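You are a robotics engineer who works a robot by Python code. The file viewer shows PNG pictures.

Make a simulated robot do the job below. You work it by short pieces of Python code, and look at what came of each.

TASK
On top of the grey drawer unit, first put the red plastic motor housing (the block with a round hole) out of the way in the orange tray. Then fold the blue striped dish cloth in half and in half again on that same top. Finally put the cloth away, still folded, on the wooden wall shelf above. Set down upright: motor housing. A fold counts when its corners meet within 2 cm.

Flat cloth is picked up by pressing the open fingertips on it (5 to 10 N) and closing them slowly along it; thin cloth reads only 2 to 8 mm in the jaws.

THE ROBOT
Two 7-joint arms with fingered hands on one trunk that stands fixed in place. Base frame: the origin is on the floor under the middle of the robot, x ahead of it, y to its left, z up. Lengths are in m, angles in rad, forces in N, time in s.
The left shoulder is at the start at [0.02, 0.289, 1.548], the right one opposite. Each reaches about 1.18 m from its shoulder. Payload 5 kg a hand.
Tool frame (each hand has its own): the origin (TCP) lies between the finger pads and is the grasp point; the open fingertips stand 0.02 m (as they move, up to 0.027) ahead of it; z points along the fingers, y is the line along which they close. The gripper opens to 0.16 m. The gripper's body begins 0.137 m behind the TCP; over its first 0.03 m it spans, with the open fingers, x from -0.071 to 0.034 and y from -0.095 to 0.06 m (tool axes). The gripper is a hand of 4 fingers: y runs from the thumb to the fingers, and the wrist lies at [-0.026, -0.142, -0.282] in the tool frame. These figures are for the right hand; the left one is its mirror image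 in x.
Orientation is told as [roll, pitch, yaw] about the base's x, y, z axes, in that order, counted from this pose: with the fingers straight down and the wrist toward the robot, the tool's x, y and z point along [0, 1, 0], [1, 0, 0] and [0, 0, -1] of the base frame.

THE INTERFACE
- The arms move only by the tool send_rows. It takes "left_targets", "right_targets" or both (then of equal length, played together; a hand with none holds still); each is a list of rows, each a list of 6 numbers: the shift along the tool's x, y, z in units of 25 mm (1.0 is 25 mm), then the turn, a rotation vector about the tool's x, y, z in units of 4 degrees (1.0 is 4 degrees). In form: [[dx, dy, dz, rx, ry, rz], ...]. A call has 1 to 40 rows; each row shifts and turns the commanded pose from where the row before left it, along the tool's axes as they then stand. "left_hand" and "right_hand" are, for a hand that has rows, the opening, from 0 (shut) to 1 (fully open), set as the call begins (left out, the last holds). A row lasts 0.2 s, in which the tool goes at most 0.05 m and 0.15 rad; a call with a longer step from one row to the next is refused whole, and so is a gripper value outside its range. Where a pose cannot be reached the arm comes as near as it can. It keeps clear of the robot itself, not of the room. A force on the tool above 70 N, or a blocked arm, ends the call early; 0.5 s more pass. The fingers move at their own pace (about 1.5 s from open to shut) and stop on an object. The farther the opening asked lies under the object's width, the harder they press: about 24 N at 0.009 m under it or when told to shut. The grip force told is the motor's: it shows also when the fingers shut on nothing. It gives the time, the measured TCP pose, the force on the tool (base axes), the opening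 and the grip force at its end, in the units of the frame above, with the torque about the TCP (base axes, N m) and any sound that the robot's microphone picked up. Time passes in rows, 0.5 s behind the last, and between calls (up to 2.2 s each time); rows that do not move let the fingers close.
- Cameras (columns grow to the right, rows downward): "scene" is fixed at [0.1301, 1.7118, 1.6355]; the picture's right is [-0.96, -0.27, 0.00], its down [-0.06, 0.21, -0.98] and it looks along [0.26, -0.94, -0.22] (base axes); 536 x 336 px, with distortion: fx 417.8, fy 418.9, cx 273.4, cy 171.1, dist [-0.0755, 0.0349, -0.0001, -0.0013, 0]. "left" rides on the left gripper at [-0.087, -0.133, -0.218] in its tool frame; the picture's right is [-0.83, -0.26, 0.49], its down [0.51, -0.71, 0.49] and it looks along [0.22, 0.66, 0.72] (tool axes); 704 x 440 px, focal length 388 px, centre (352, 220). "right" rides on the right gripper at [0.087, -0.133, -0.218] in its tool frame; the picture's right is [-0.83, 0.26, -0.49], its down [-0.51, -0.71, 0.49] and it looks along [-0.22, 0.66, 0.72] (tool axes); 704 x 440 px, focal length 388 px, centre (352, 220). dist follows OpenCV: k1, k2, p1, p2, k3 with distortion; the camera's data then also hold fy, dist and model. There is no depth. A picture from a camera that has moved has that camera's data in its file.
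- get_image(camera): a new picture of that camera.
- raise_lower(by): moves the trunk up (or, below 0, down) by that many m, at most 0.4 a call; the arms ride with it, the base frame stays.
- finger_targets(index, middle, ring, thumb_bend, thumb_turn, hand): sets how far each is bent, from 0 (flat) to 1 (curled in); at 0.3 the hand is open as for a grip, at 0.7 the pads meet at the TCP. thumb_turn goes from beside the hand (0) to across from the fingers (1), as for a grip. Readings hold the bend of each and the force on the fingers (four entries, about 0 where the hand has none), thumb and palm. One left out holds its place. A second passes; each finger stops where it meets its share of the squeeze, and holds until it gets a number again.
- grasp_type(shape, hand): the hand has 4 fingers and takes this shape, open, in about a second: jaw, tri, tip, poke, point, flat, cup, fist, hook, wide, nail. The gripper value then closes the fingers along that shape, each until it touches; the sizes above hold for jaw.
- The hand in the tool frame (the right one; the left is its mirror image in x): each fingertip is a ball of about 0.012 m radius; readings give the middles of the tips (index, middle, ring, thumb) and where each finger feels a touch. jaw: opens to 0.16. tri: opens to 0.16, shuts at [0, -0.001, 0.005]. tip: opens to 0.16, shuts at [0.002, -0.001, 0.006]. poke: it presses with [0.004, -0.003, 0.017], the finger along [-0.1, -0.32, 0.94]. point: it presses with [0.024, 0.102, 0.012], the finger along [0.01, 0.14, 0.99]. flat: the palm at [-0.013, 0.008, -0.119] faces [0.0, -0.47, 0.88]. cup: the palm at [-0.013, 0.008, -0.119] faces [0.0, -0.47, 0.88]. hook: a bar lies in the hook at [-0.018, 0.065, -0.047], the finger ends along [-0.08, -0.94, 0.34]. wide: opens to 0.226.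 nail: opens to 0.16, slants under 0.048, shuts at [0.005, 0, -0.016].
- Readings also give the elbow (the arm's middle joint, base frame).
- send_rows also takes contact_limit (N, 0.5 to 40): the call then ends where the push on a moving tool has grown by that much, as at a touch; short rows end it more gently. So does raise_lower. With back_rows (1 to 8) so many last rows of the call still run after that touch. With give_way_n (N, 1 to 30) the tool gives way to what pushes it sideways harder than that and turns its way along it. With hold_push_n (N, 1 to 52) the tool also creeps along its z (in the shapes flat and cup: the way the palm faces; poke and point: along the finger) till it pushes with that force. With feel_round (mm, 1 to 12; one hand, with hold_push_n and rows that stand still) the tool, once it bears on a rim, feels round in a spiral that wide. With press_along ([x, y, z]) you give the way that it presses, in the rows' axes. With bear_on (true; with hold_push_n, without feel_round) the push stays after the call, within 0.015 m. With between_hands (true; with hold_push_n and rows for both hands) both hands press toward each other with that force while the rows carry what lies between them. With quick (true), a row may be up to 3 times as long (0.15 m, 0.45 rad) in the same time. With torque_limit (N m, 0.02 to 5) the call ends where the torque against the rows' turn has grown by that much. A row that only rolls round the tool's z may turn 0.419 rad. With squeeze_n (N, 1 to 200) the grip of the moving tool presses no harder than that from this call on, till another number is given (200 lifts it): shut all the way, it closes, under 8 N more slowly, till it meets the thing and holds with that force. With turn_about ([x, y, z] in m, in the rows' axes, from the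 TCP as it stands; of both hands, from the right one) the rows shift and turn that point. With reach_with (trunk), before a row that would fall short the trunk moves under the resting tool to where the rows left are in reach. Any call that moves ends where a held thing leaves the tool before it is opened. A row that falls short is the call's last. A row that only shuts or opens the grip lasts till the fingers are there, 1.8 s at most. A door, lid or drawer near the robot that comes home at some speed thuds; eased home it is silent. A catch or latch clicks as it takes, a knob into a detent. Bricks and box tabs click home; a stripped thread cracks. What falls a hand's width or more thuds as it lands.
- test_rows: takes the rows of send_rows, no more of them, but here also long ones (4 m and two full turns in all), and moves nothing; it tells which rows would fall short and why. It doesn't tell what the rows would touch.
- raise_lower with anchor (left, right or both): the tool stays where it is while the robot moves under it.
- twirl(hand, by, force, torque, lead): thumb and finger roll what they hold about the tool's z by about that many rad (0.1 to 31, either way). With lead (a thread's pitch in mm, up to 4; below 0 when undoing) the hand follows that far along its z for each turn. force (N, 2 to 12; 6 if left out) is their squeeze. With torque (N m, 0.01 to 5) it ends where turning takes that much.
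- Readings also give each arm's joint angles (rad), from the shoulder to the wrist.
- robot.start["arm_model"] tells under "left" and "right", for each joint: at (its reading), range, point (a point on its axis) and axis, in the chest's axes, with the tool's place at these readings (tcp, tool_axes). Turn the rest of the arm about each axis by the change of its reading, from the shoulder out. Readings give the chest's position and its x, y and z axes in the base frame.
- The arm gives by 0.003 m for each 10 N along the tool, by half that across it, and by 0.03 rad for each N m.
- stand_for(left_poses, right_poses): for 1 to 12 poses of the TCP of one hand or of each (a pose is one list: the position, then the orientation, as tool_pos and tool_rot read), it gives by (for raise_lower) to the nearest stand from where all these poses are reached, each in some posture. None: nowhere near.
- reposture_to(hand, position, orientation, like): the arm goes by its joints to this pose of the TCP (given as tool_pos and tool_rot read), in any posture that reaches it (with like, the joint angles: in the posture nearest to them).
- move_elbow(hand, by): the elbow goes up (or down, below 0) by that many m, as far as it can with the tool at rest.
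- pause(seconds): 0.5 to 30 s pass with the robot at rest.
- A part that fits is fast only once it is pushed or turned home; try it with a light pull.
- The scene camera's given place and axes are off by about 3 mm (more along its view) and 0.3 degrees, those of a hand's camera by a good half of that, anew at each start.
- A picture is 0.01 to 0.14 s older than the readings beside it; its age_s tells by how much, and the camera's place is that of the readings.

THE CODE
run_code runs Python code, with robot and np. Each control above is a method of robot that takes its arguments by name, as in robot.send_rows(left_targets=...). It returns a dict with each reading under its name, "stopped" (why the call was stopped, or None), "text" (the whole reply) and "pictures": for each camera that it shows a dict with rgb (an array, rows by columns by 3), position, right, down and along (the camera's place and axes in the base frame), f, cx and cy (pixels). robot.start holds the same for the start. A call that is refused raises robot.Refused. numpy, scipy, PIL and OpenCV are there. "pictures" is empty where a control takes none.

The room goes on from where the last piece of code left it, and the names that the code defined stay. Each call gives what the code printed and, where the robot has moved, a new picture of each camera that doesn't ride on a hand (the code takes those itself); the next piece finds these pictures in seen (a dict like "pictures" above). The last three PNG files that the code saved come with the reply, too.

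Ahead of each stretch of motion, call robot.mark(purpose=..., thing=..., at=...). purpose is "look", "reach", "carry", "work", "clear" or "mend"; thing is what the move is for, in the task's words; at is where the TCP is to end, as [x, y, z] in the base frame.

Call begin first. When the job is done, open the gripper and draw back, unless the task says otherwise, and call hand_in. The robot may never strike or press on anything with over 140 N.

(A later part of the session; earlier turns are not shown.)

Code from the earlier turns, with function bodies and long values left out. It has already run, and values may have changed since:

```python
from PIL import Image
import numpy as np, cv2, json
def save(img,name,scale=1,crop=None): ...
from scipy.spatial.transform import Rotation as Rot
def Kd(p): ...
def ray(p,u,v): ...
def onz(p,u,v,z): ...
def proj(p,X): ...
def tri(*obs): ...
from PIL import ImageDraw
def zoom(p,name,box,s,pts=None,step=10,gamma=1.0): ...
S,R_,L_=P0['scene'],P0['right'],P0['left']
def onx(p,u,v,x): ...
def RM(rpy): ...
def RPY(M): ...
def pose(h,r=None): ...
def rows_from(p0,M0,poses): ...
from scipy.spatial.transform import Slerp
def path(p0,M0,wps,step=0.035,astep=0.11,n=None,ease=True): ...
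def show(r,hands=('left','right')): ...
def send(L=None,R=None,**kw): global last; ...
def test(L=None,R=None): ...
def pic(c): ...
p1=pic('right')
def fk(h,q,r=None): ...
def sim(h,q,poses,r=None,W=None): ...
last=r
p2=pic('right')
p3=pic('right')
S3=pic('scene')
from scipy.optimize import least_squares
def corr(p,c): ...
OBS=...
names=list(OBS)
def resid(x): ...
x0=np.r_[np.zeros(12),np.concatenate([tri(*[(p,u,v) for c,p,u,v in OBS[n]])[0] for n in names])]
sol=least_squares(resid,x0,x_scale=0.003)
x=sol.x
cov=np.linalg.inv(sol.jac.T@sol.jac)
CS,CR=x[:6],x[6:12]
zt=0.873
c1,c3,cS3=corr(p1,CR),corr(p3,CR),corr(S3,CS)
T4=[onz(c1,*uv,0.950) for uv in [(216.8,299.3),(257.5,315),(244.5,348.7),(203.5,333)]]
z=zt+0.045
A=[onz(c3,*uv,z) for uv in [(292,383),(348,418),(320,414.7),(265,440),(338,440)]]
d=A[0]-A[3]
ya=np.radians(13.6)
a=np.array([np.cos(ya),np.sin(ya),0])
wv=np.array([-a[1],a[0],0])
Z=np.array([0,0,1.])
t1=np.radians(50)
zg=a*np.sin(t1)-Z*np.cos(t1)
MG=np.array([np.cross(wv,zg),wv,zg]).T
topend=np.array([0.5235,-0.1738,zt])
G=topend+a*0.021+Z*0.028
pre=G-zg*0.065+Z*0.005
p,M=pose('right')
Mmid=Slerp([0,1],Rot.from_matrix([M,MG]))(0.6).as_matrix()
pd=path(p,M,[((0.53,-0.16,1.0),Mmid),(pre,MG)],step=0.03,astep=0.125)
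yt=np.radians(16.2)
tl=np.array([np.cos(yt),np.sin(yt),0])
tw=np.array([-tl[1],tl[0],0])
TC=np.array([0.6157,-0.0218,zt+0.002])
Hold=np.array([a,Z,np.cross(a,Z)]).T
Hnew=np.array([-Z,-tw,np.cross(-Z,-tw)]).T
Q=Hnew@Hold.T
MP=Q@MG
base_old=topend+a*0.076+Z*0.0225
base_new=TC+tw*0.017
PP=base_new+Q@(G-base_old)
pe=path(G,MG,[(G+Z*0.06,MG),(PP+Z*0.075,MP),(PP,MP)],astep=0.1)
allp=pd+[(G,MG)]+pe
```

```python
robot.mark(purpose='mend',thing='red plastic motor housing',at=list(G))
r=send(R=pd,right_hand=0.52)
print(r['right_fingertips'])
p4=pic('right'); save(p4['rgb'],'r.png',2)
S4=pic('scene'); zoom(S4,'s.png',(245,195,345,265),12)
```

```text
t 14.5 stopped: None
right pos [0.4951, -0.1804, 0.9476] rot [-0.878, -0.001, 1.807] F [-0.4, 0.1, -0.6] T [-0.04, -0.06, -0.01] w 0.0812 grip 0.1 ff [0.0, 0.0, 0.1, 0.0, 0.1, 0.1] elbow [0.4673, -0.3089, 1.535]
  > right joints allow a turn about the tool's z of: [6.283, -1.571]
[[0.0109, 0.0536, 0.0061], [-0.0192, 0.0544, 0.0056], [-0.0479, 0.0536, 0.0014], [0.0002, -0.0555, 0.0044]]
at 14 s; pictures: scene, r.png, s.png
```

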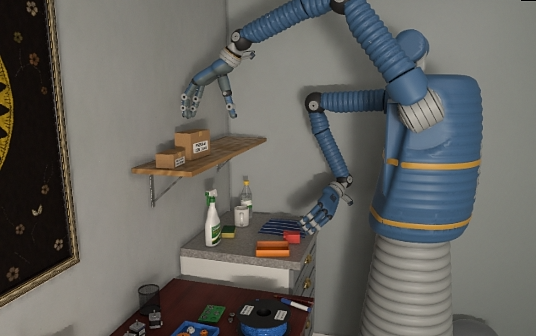

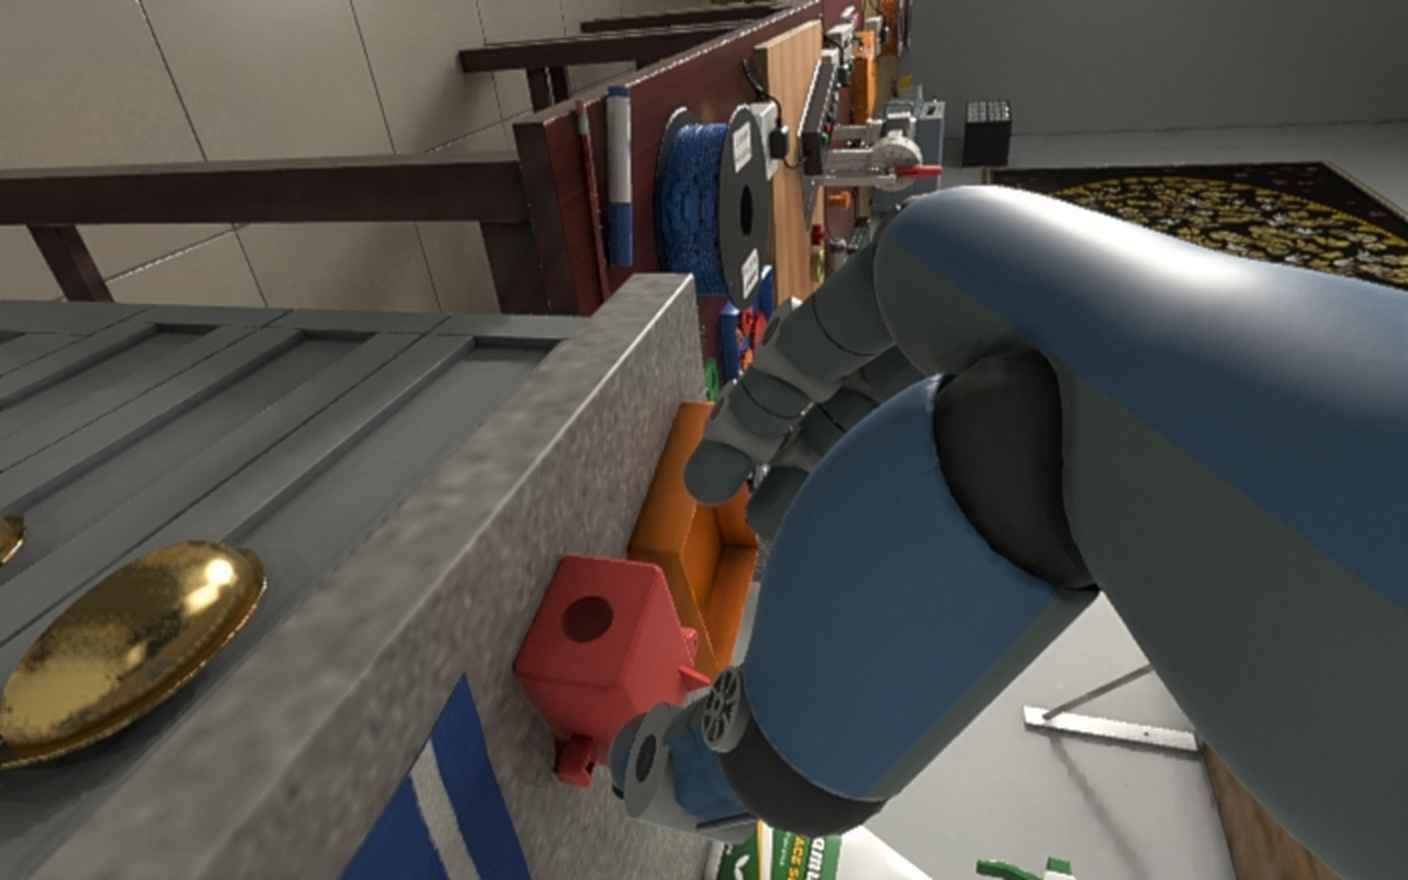

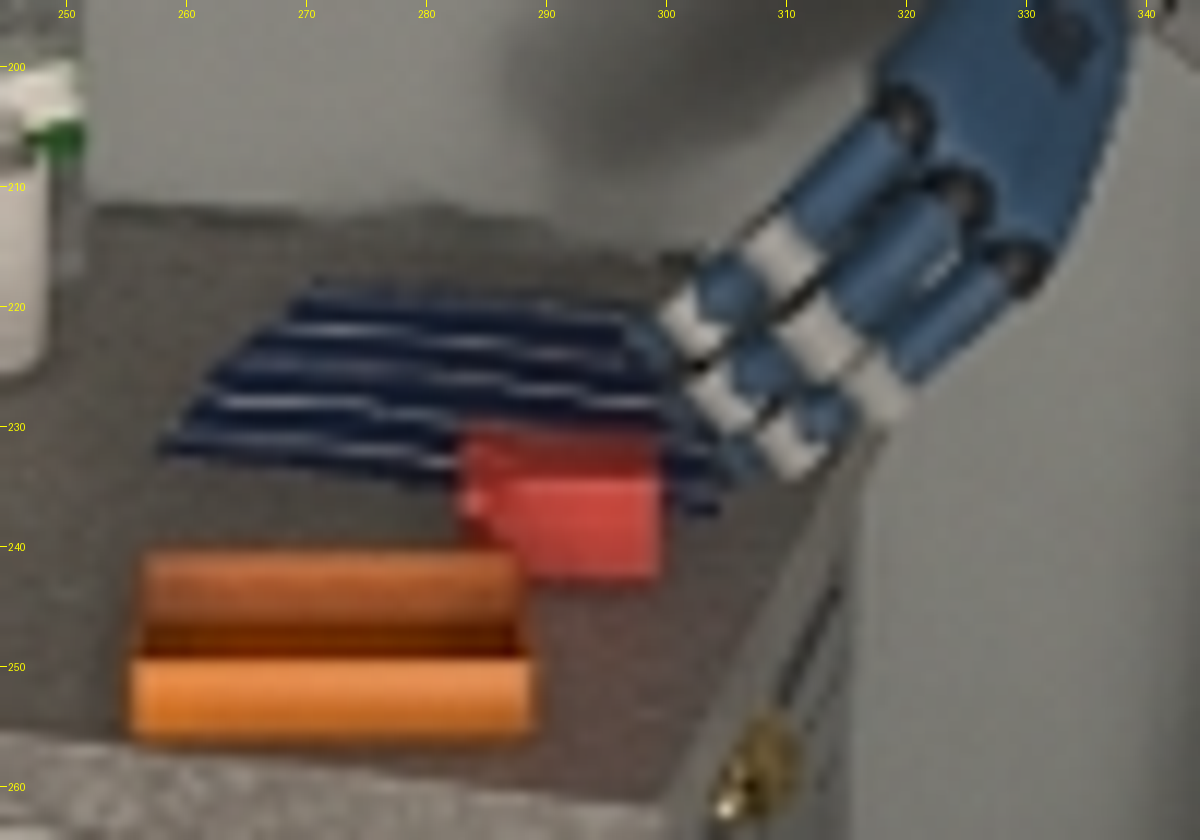

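```python
zoom(p4,'r.png',(215,255,385,400),8,gamma=0.8)
zoom(p4,'r2.png',(290,120,390,220),8,gamma=0.8)
```

```text
at 14 s; pictures: r.png, r2.png
```

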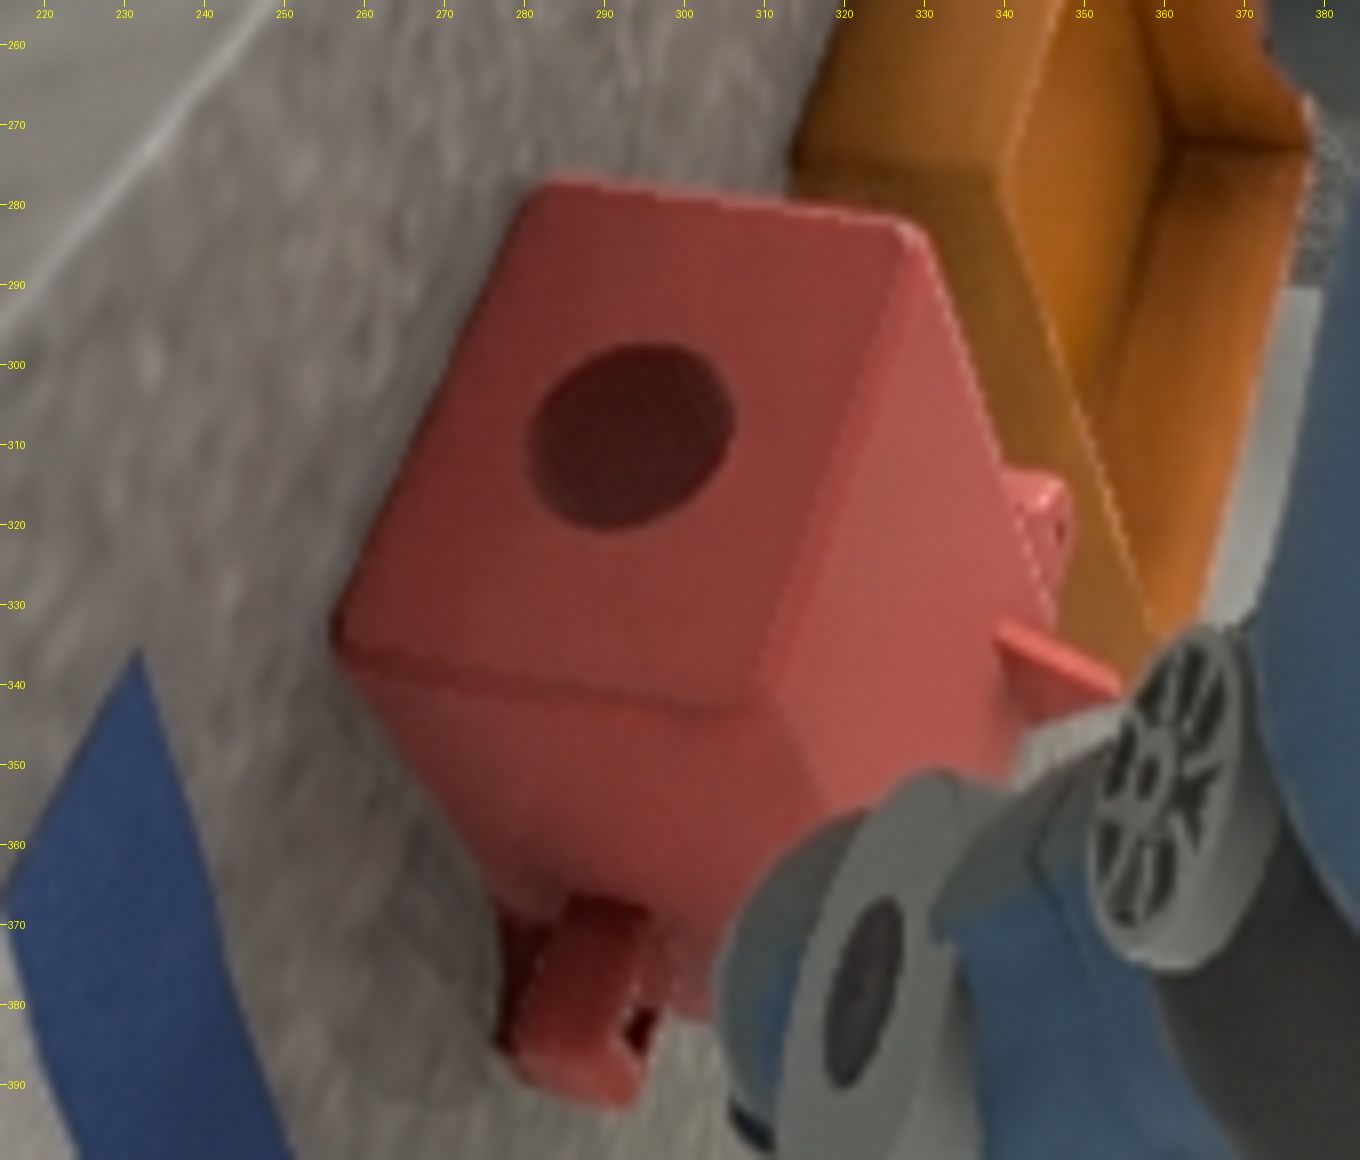

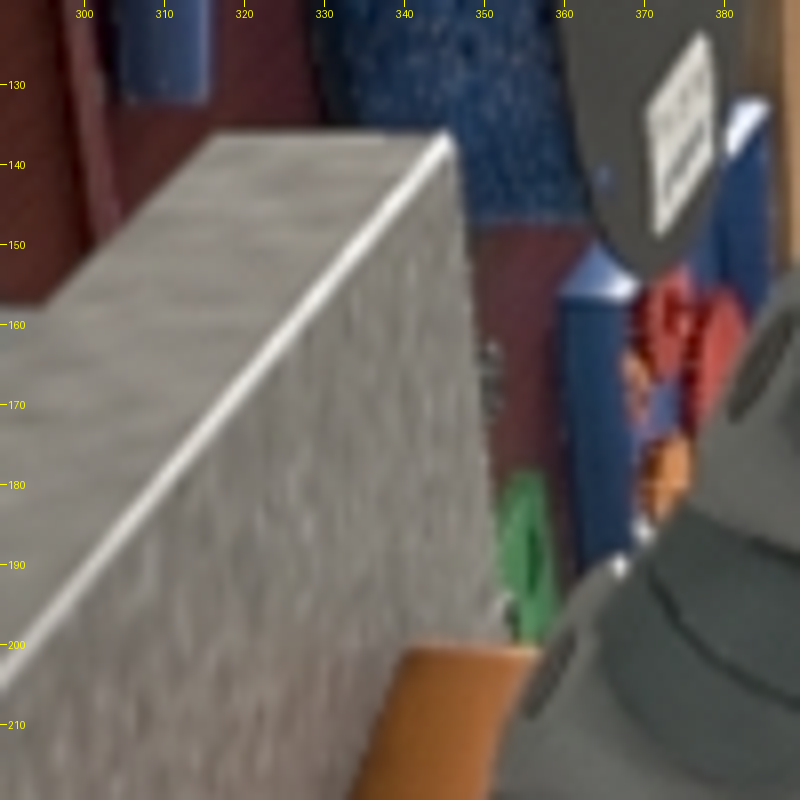

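```python
OBS['trayNR'].append(('r',p4,339,277)); OBS['trayNRb'].append(('r',p4,313.3,274.5))
OBS['trayFL'].append(('r',p4,378.3,273)); OBS['cNL'].append(('r',p4,231.7,335.2))
OBS['topNL']=[('s',S,299.7,261.5),('r',p4,345.7,135.8)]
OBS['h2']=[('r',p3,292.3,383),('r',p4,346.5,331.5)]
def BA():
    global names,CS,CR,XS
    names=list(OBS)
    x0=np.r_[np.zeros(12),np.concatenate([tri(*[(p,u,v) for c,p,u,v in OBS[n]])[0] for n in names])]
    sol=least_squares(resid,x0,x_scale=0.003,loss='soft_l1');x=sol.x
    print(np.sqrt(np.mean(sol.fun**2)),x[:12])
    cov=np.linalg.inv(sol.jac.T@sol.jac);XS={}
    for i,n in enumerate(names): XS[n]=x[12+3*i:15+3*i];print(n,XS[n],np.sqrt(np.diag(cov))[12+3*i:15+3*i])
    CS,CR=x[:6],x[6:12]
BA()
c4=corr(p4,CR);c3=corr(p3,CR)
for z0 in (0.871,0.873):
    print(z0,[onz(c4,*uv,z) for uv,z in [((281.3,275.7),z0),((254.5,336),z0),((330,282.3),z0+.045),((308.7,343),z0+.045),((293.3,309),z0+.0225)]])
    print([onz(c3,*uv,z0+.045) for uv in [(292,383),(348,418)]])
```

```text
0.612905968904336 [ 0.0001 -0.0006  0.0017  0.0032  0.0011 -0.0018 -0.0003  0.0059 -0.0007
 -0.0011  0.0023  0.005 ]
trayNR [ 0.5583 -0.0944  0.9008] [0.0008 0.0015 0.0019]
trayFR [ 0.6978 -0.0546  0.9002] [0.0014 0.0016 0.0022]
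trayFL [0.6702 0.0474 0.8996] [0.0015 0.0019 0.0022]
trayNL [0.5302 0.0064 0.8998] [0.001  0.0017 0.003 ]
trayNRb [ 0.5581 -0.0949  0.8731] [0.0008 0.0015 0.002 ]
cFL [ 0.7528 -0.2307  0.8707] [0.0019 0.0018 0.0034]
cNL [ 0.5048 -0.2231  0.8735] [0.0007 0.0014 0.002 ]
cFR [ 0.7494 -0.4741  0.873 ] [0.0022 0.0024 0.0043]
hole [ 0.6379 -0.2684  0.9482] [0.0016 0.0017 0.0036]
hNL [ 0.6073 -0.2531  0.9487] [0.0016 0.0014 0.0032]
shelf [ 0.7985 -0.5493  1.3209] [0.0029 0.0021 0.0043]
topNL [0.4691 0.0555 0.8703] [0.0017 0.0037 0.0022]
h2 [ 0.5899 -0.1324  0.9162] [0.0009 0.0013 0.002 ]
0.871 [array([ 0.5173, -0.1466,  0.871 ]), array([ 0.5315, -0.1999,  0.871 ]), array([ 0.5152, -0.1496,  0.916 ]), array([ 0.5278, -0.2005,  0.916 ]), array([ 0.5237, -0.1751,  0.8935])]
[array([ 0.5897, -0.1322,  0.916 ]), array([ 0.602 , -0.1836,  0.916 ])]
0.873 [array([ 0.5146, -0.1496,  0.873 ]), array([ 0.5286, -0.2022,  0.873 ]), array([ 0.5113, -0.1537,  0.918 ]), array([ 0.5237, -0.2038,  0.918 ]), array([ 0.5204, -0.1782,  0.8955])]
[array([ 0.5889, -0.1318,  0.918 ]), array([ 0.6011, -0.1829,  0.918 ])]
at 14 s; pictures: none, as the robot has not moved
```

```python
zt=0.8715
topend=np.array([0.522,-0.176,zt]); G=topend+a*0.021+Z*0.0285
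robot.mark(purpose='mend',thing='red plastic motor housing',at=list(G))
r=send(R=path(*pose('right'),[(G,MG)],step=0.016),contact_limit=4)
if r['stopped'] is None:
    r=robot.send_rows(right_targets=[[0]*6],right_hand=0.22,squeeze_n=11); last=r; show(r,['right']); print(r['right_fingertips'])
p5=pic('right'); save(p5['rgb'],'r.png',2)
```

```text
t 17.7 stopped: None
right pos [0.541, -0.1715, 0.8993] rot [-0.868, 0.0, 1.809] F [-0.3, 0.4, 0.5] T [0.01, -0.03, 0.0] w 0.0812 grip 0.0 ff [0.0, 0.0, 0.0, 0.0, 0.0, 0.0] elbow [0.4667, -0.3005, 1.5099]
  > right joints allow a turn about the tool's z of: [6.283, -1.396]
t 19.2 stopped: None
right pos [0.541, -0.1718, 0.8996] rot [-0.868, 0.002, 1.807] F [0.4, 0.2, 0.4] T [-0.03, 0.0, 0.0] w 0.0519 grip 11.0 ff [5.8, 3.9, 0.0, 0.2, 9.7, 0.0] elbow [0.4667, -0.3005, 1.5099]
  > right joints allow a turn about the tool's z of: [6.283, -1.396]
[[0.0112, 0.0376, 0.006], [-0.0202, 0.0393, 0.0053], [-0.0485, 0.0335, 0.0007], [0.0006, -0.0407, 0.0041]]
at 19 s; pictures: scene, r.png
```

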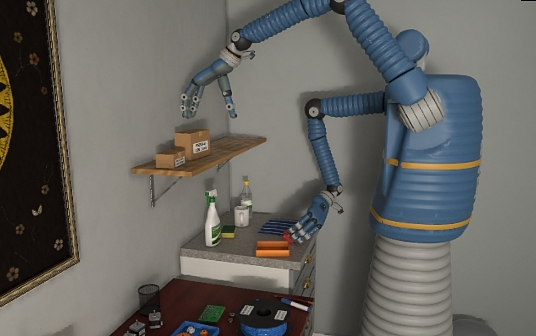

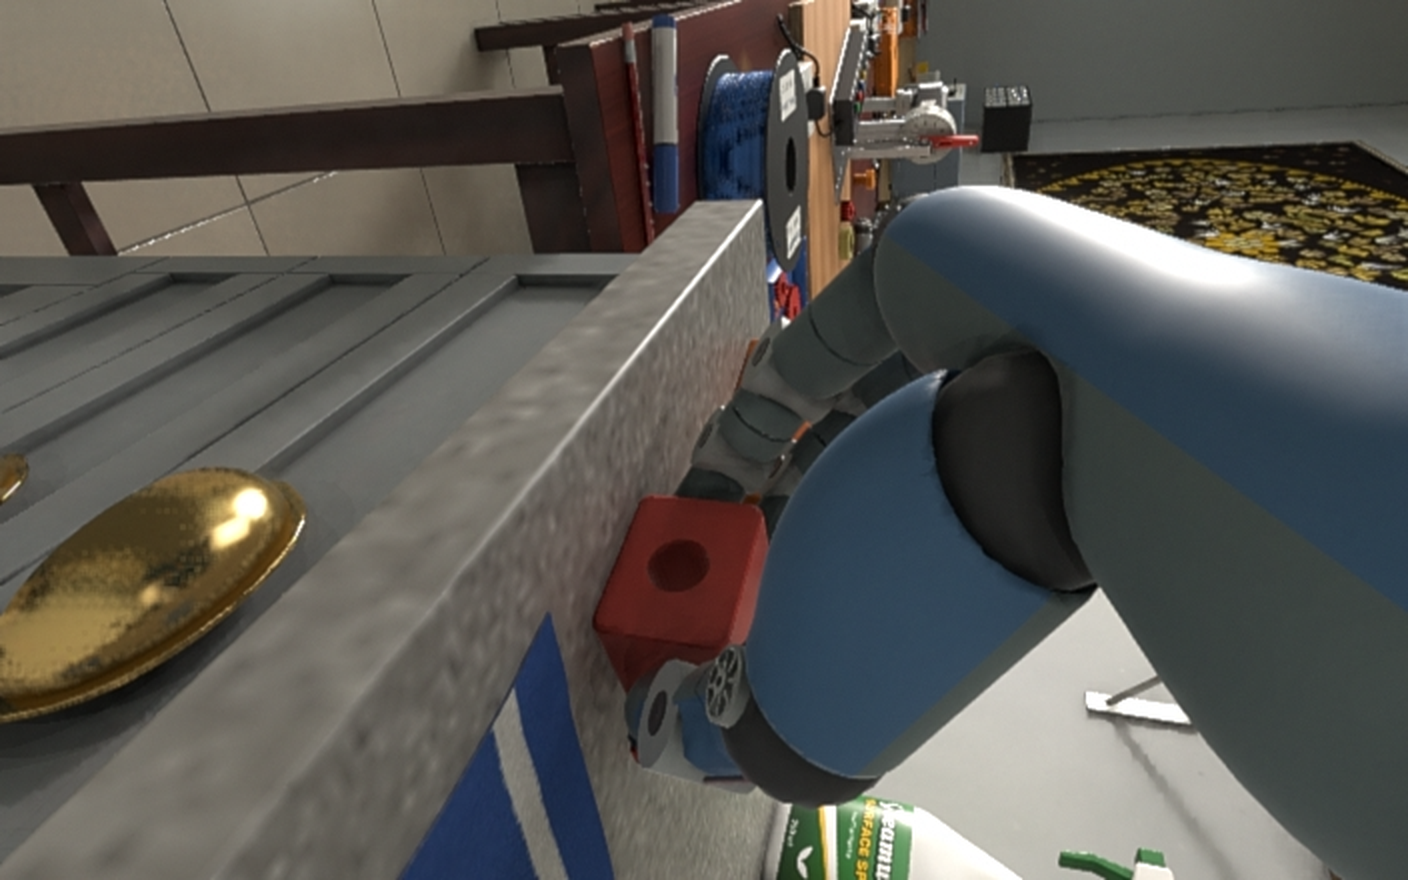

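```python
Gm,MGm=pose('right')
robot.mark(purpose='carry',thing='red plastic motor housing',at=list(Gm+Z*0.02))
r=send(R=path(Gm,MGm,[(Gm+Z*0.02,MGm)],n=4)); print(r['right_fingertips'])
p6=pic('right')
im=np.hstack([p5['rgb'][220:380,270:420],p6['rgb'][220:380,270:420]]); save(im,'r.png',5)
```

```text
t 20.4 stopped: None
right pos [0.5399, -0.1737, 0.9191] rot [-0.866, 0.002, 1.807] F [-0.5, 0.0, -0.8] T [0.02, 0.02, 0.02] w 0.0518 grip 10.7 ff [6.1, 3.9, 0.1, 0.0, 9.8, 0.0] elbow [0.4666, -0.2992, 1.5246]
  > right joints allow a turn about the tool's z of: [6.283, -1.396]
[[0.0112, 0.0376, 0.006], [-0.0198, 0.0388, 0.0068], [-0.0485, 0.0335, 0.0007], [0.0006, -0.0407, 0.0041]]
at 20 s; pictures: scene, r.png
```

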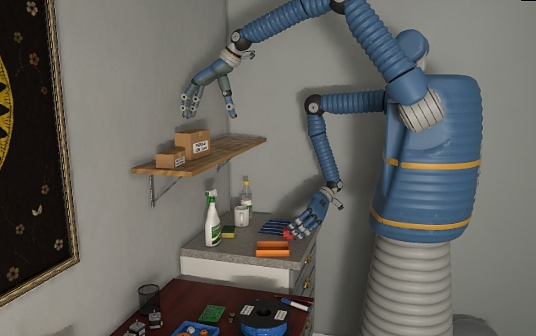

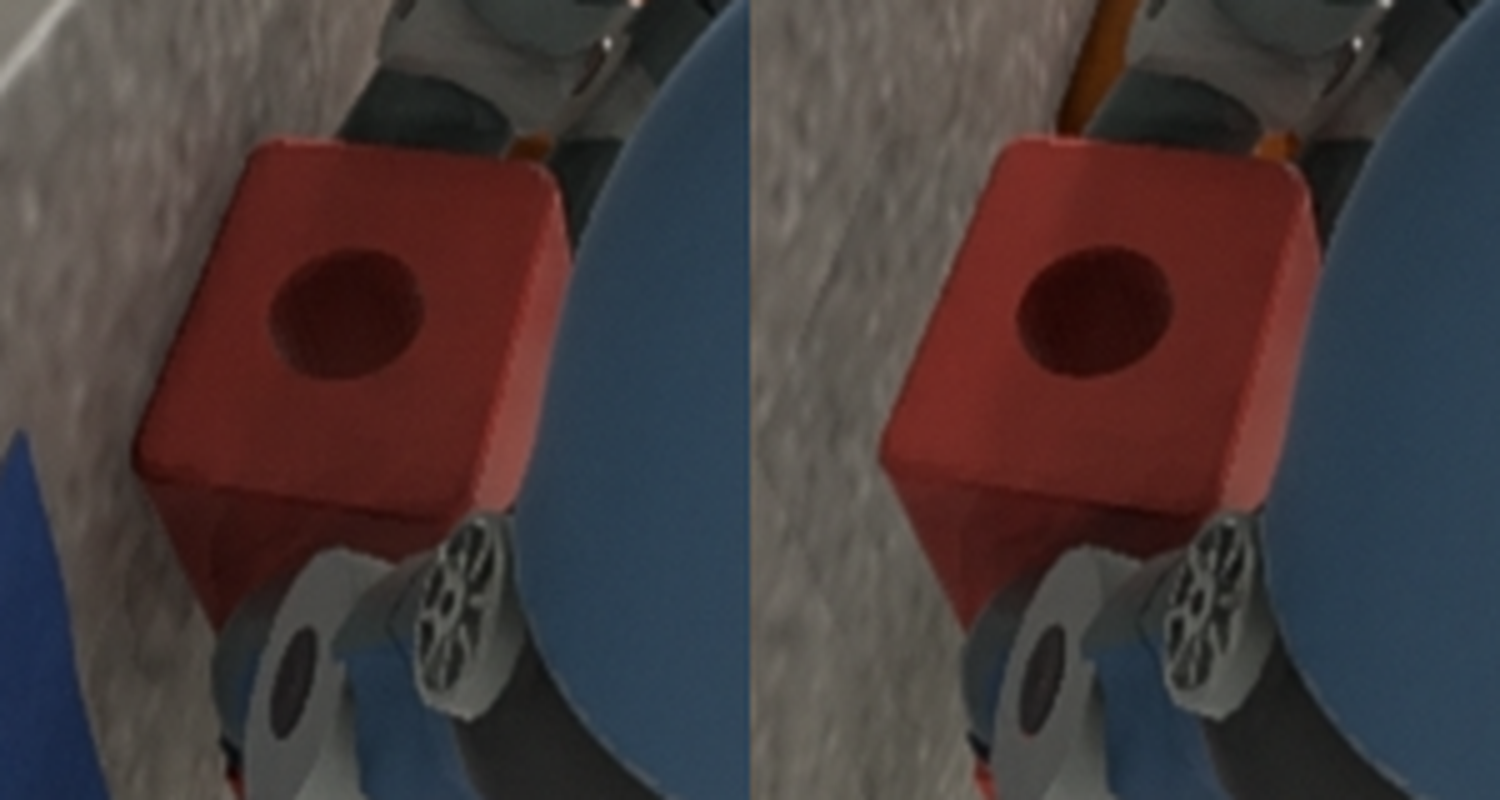

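```python
TC=np.array([0.614,-0.0235,zt+0.002])
base_old=topend+a*0.076+Z*0.0225; base_new=TC+tw*0.016
MP=Q@MGm; PP=base_new+Q@(Gm-base_old)
print(PP,RPY(MP))
robot.mark(purpose='carry',thing='red plastic motor housing',at=list(PP))
p,M=pose('right'); sl=Slerp([0,1],Rot.from_matrix([M,MP]))
pe=path(p,M,[(p+[0.005,0.01,0.05],sl(0.17).as_matrix()),((0.595,-0.06,0.993),sl(0.8).as_matrix()),(PP+Z*0.052,MP),(PP+Z*0.018,MP)],step=0.022,astep=0.105)
# clearance of the housing's corners
cor=np.array([topend+a*l+wv*w+Z*h for l in (0,0.076) for w in (-0.039,0.039) for h in (0,0.045)])
loc=(cor-Gm)@MGm
print(len(pe),[ (round(float(q[1]),3),round(float((loc@N.T+q)[:,2].min()),3)) for q,N in pe])
r=send(R=pe); print(r['right_fingertips'])
p7=pic('right'); save(p7['rgb'],'r.png',2)
S7=pic('scene'); zoom(S7,'s.png',(235,195,325,265),12)
```

```text
[ 0.6107 -0.0136  0.93  ] [0.7028 0.0012 0.2847]
24 [(-0.173, 0.895), (-0.171, 0.904), (-0.169, 0.916), (-0.165, 0.922), (-0.161, 0.922), (-0.156, 0.921), (-0.15, 0.92), (-0.144, 0.92), (-0.137, 0.919), (-0.129, 0.919), (-0.12, 0.919), (-0.111, 0.919), (-0.102, 0.919), (-0.093, 0.92), (-0.083, 0.921), (-0.073, 0.922), (-0.064, 0.924), (-0.053, 0.926), (-0.038, 0.926), (-0.024, 0.927), (-0.015, 0.926), (-0.014, 0.919), (-0.014, 0.901), (-0.014, 0.891)]
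t 26.0 stopped: None
right pos [0.6121, -0.013, 0.9491] rot [0.702, -0.006, 0.289] F [-0.2, -1.0, -0.8] T [-0.04, -0.04, -0.03] w 0.0518 grip 10.8 ff [5.1, 4.1, 0.0, 0.0, 9.3, 0.1] elbow [0.4545, -0.3899, 1.5312]
  > right joints allow a turn about the tool's z of: [2.967, -1.745]
[[0.0112, 0.0376, 0.006], [-0.0189, 0.0372, 0.0071], [-0.0485, 0.0335, 0.0007], [0.0006, -0.0407, 0.0041]]
at 26 s; pictures: scene, r.png, s.png
```

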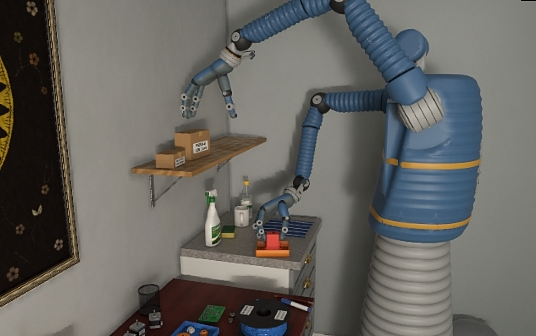

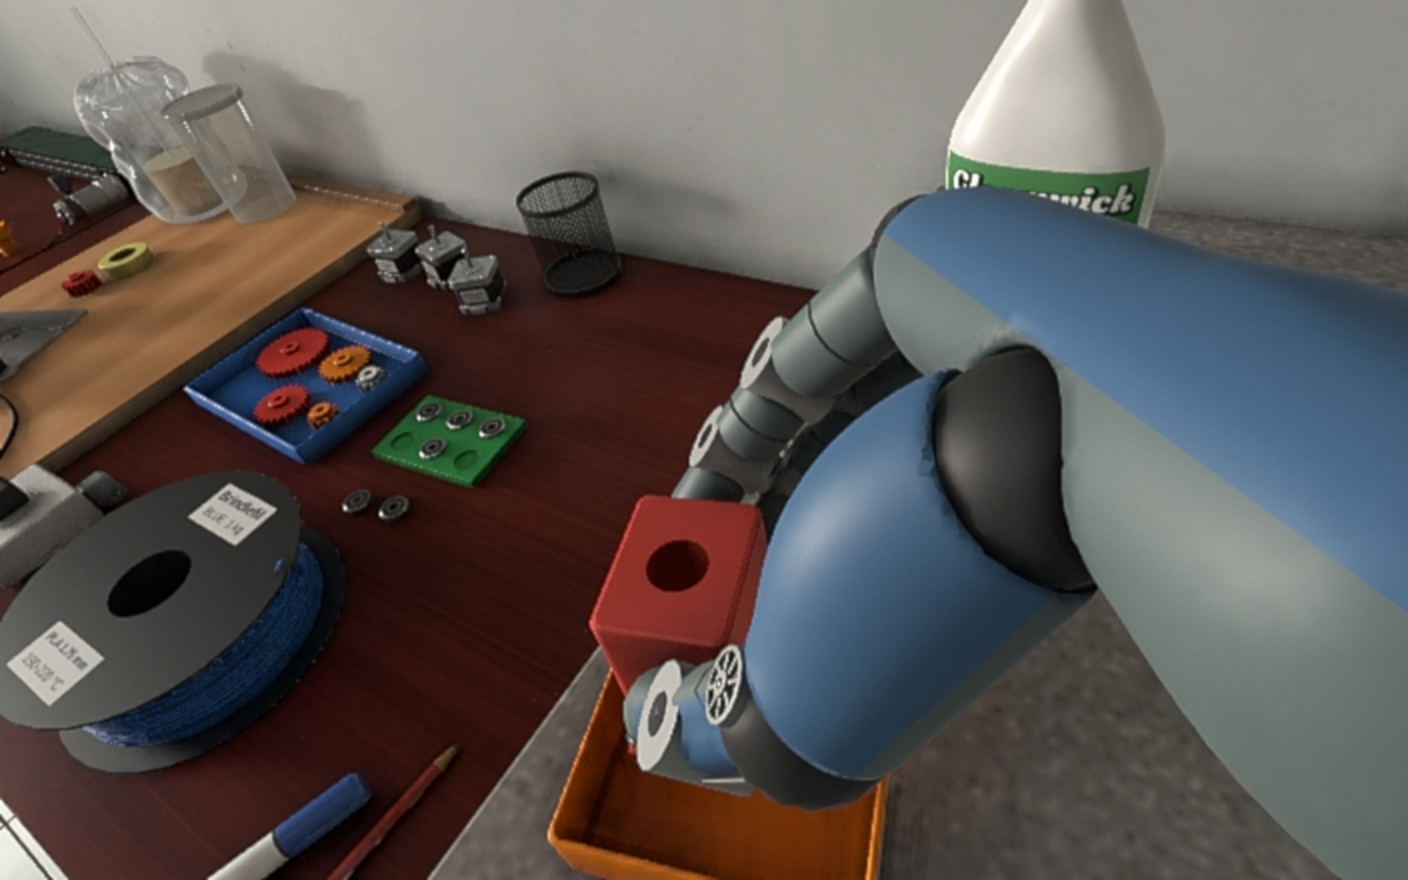

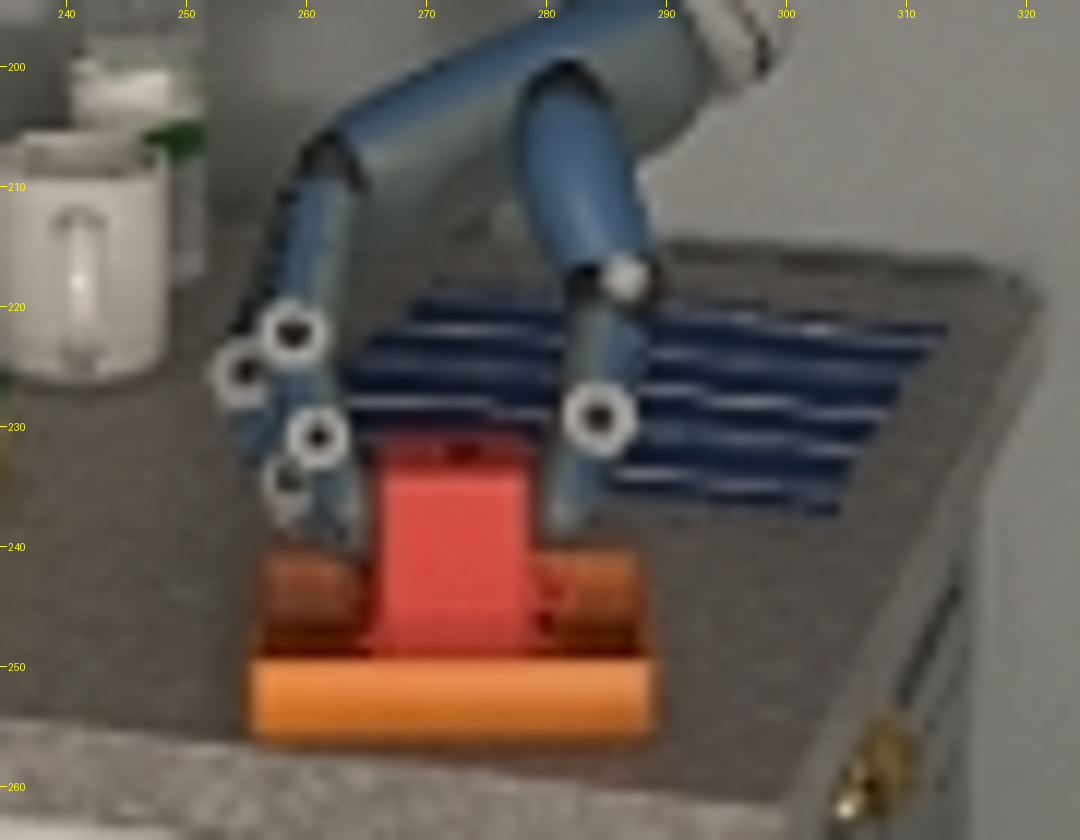

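```python
p,M=pose('right')
r=send(R=path(p,M,[(np.r_[PP[:2],0.923],MP)],n=9,ease=False),contact_limit=3); print(r['right_fingertips'])
p8=pic('right'); save(p8['rgb'],'r.png',2)
```

```text
t 28.0 stopped: stopped in row 8 (right hand): the force on the tool changed by as much as was asked; the commanded pose now lies on the row's line, as far along as the tool got
right pos [0.6125, -0.0136, 0.9318] rot [0.7, -0.006, 0.289] F [-0.7, -0.2, -0.5] T [-0.01, -0.02, -0.02] w 0.0521 grip 11.3 ff [5.3, 4.2, 0.1, 0.0, 9.4, 0.0] elbow [0.4556, -0.3902, 1.5169]
  > right joints allow a turn about the tool's z of: [2.967, -1.571]
  > stopped in row 8 (right hand): the force on the tool changed by as much as was asked; the commanded pose now lies on the row's line, as far along as the tool got
[[0.0112, 0.0376, 0.006], [-0.0189, 0.0372, 0.0071], [-0.0485, 0.0335, 0.0007], [0.0006, -0.0407, 0.0041]]
at 28 s; pictures: scene, r.png
```

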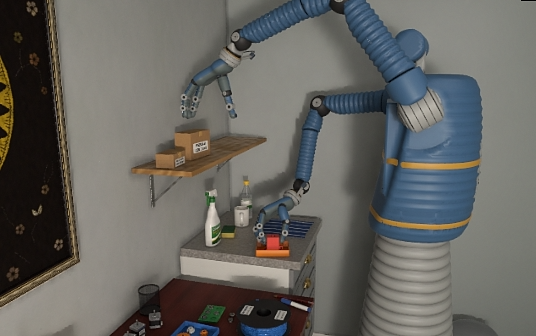

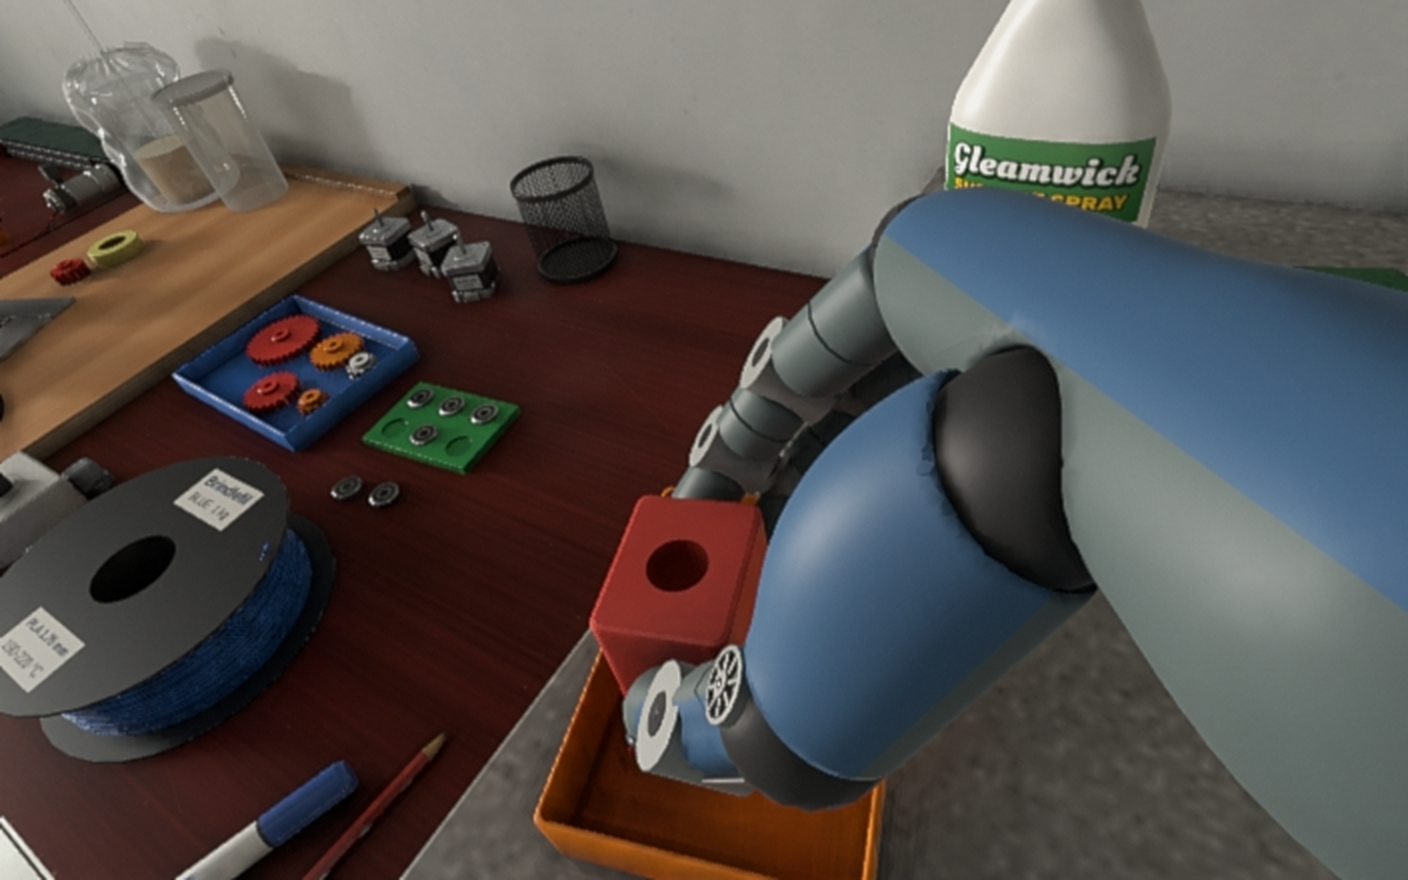

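```python
zoom(p2,'r.png',(100,280,560,440),3,gamma=0.7,step=20)
zoom(p5,'r2.png',(180,290,330,440),7,gamma=0.7)
def topview(p,z,box=(0.44,0.84,-0.56,-0.16),s=2500,name=None,gamma=0.8):
    x0,x1,y0,y1=box;H=int((x1-x0)*s);W=int((y1-y0)*s)
    xs=x1-(np.arange(H)+.5)/s;ys=y1-(np.arange(W)+.5)/s
    X,Y=np.meshgrid(xs,ys,indexing='ij');Pn=np.stack([X.ravel(),Y.ravel(),np.full(X.size,z)],1)
    D=Pn-p['position'];c=np.stack([D@p['right'],D@p['down'],D@p['along']],1)
    u=c[:,0]/c[:,2];v=c[:,1]/c[:,2];K,d=Kd(p);r2=u*u+v*v;f=1+d[0]*r2+d[1]*r2*r2
    uu=u*f+2*d[2]*u*v+d[3]*(r2+2*u*u);vv=v*f+d[2]*(r2+2*v*v)+2*d[3]*u*v
    mu=(uu*K[0,0]+K[0,2]);mv=(vv*K[1,1]+K[1,2]);mu[c[:,2]<=0.01]=-9
    img=cv2.remap(p['rgb'],mu.reshape(H,W).astype(np.float32),mv.reshape(H,W).astype(np.float32),cv2.INTER_CUBIC)
    im=Image.fromarray((255*(img/255.)**gamma).astype(np.uint8));dr=ImageDraw.Draw(im,'RGBA')
    for x in np.arange(np.ceil(x0/0.02)*0.02,x1,0.02):
        dr.line([0,(x1-x)*s,W,(x1-x)*s],fill=(255,255,0,45));dr.text((2,(x1-x)*s-5),'%.2f'%x,fill='yellow')
    for y in np.arange(np.ceil(y0/0.02)*0.02,y1,0.02):
        dr.line([(y1-y)*s,0,(y1-y)*s,H],fill=(255,255,0,45));dr.text(((y1-y)*s-12,2),'%.2f'%y,fill='yellow')
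    if name: im.save(name)
    return im
def side(ims,name):
    W=sum(i.width for i in ims);o=Image.new('RGB',(W,max(i.height for i in ims)));x=0
    for i in ims: o.paste(i,(x,0));x+=i.width
    o.save(name)
side([topview(corr(R_,CR),0.873,s=2000),topview(corr(p1,CR),0.873,s=2000)],'t.png')
```

```text
at 28 s; pictures: r.png, r2.png, t.png
```

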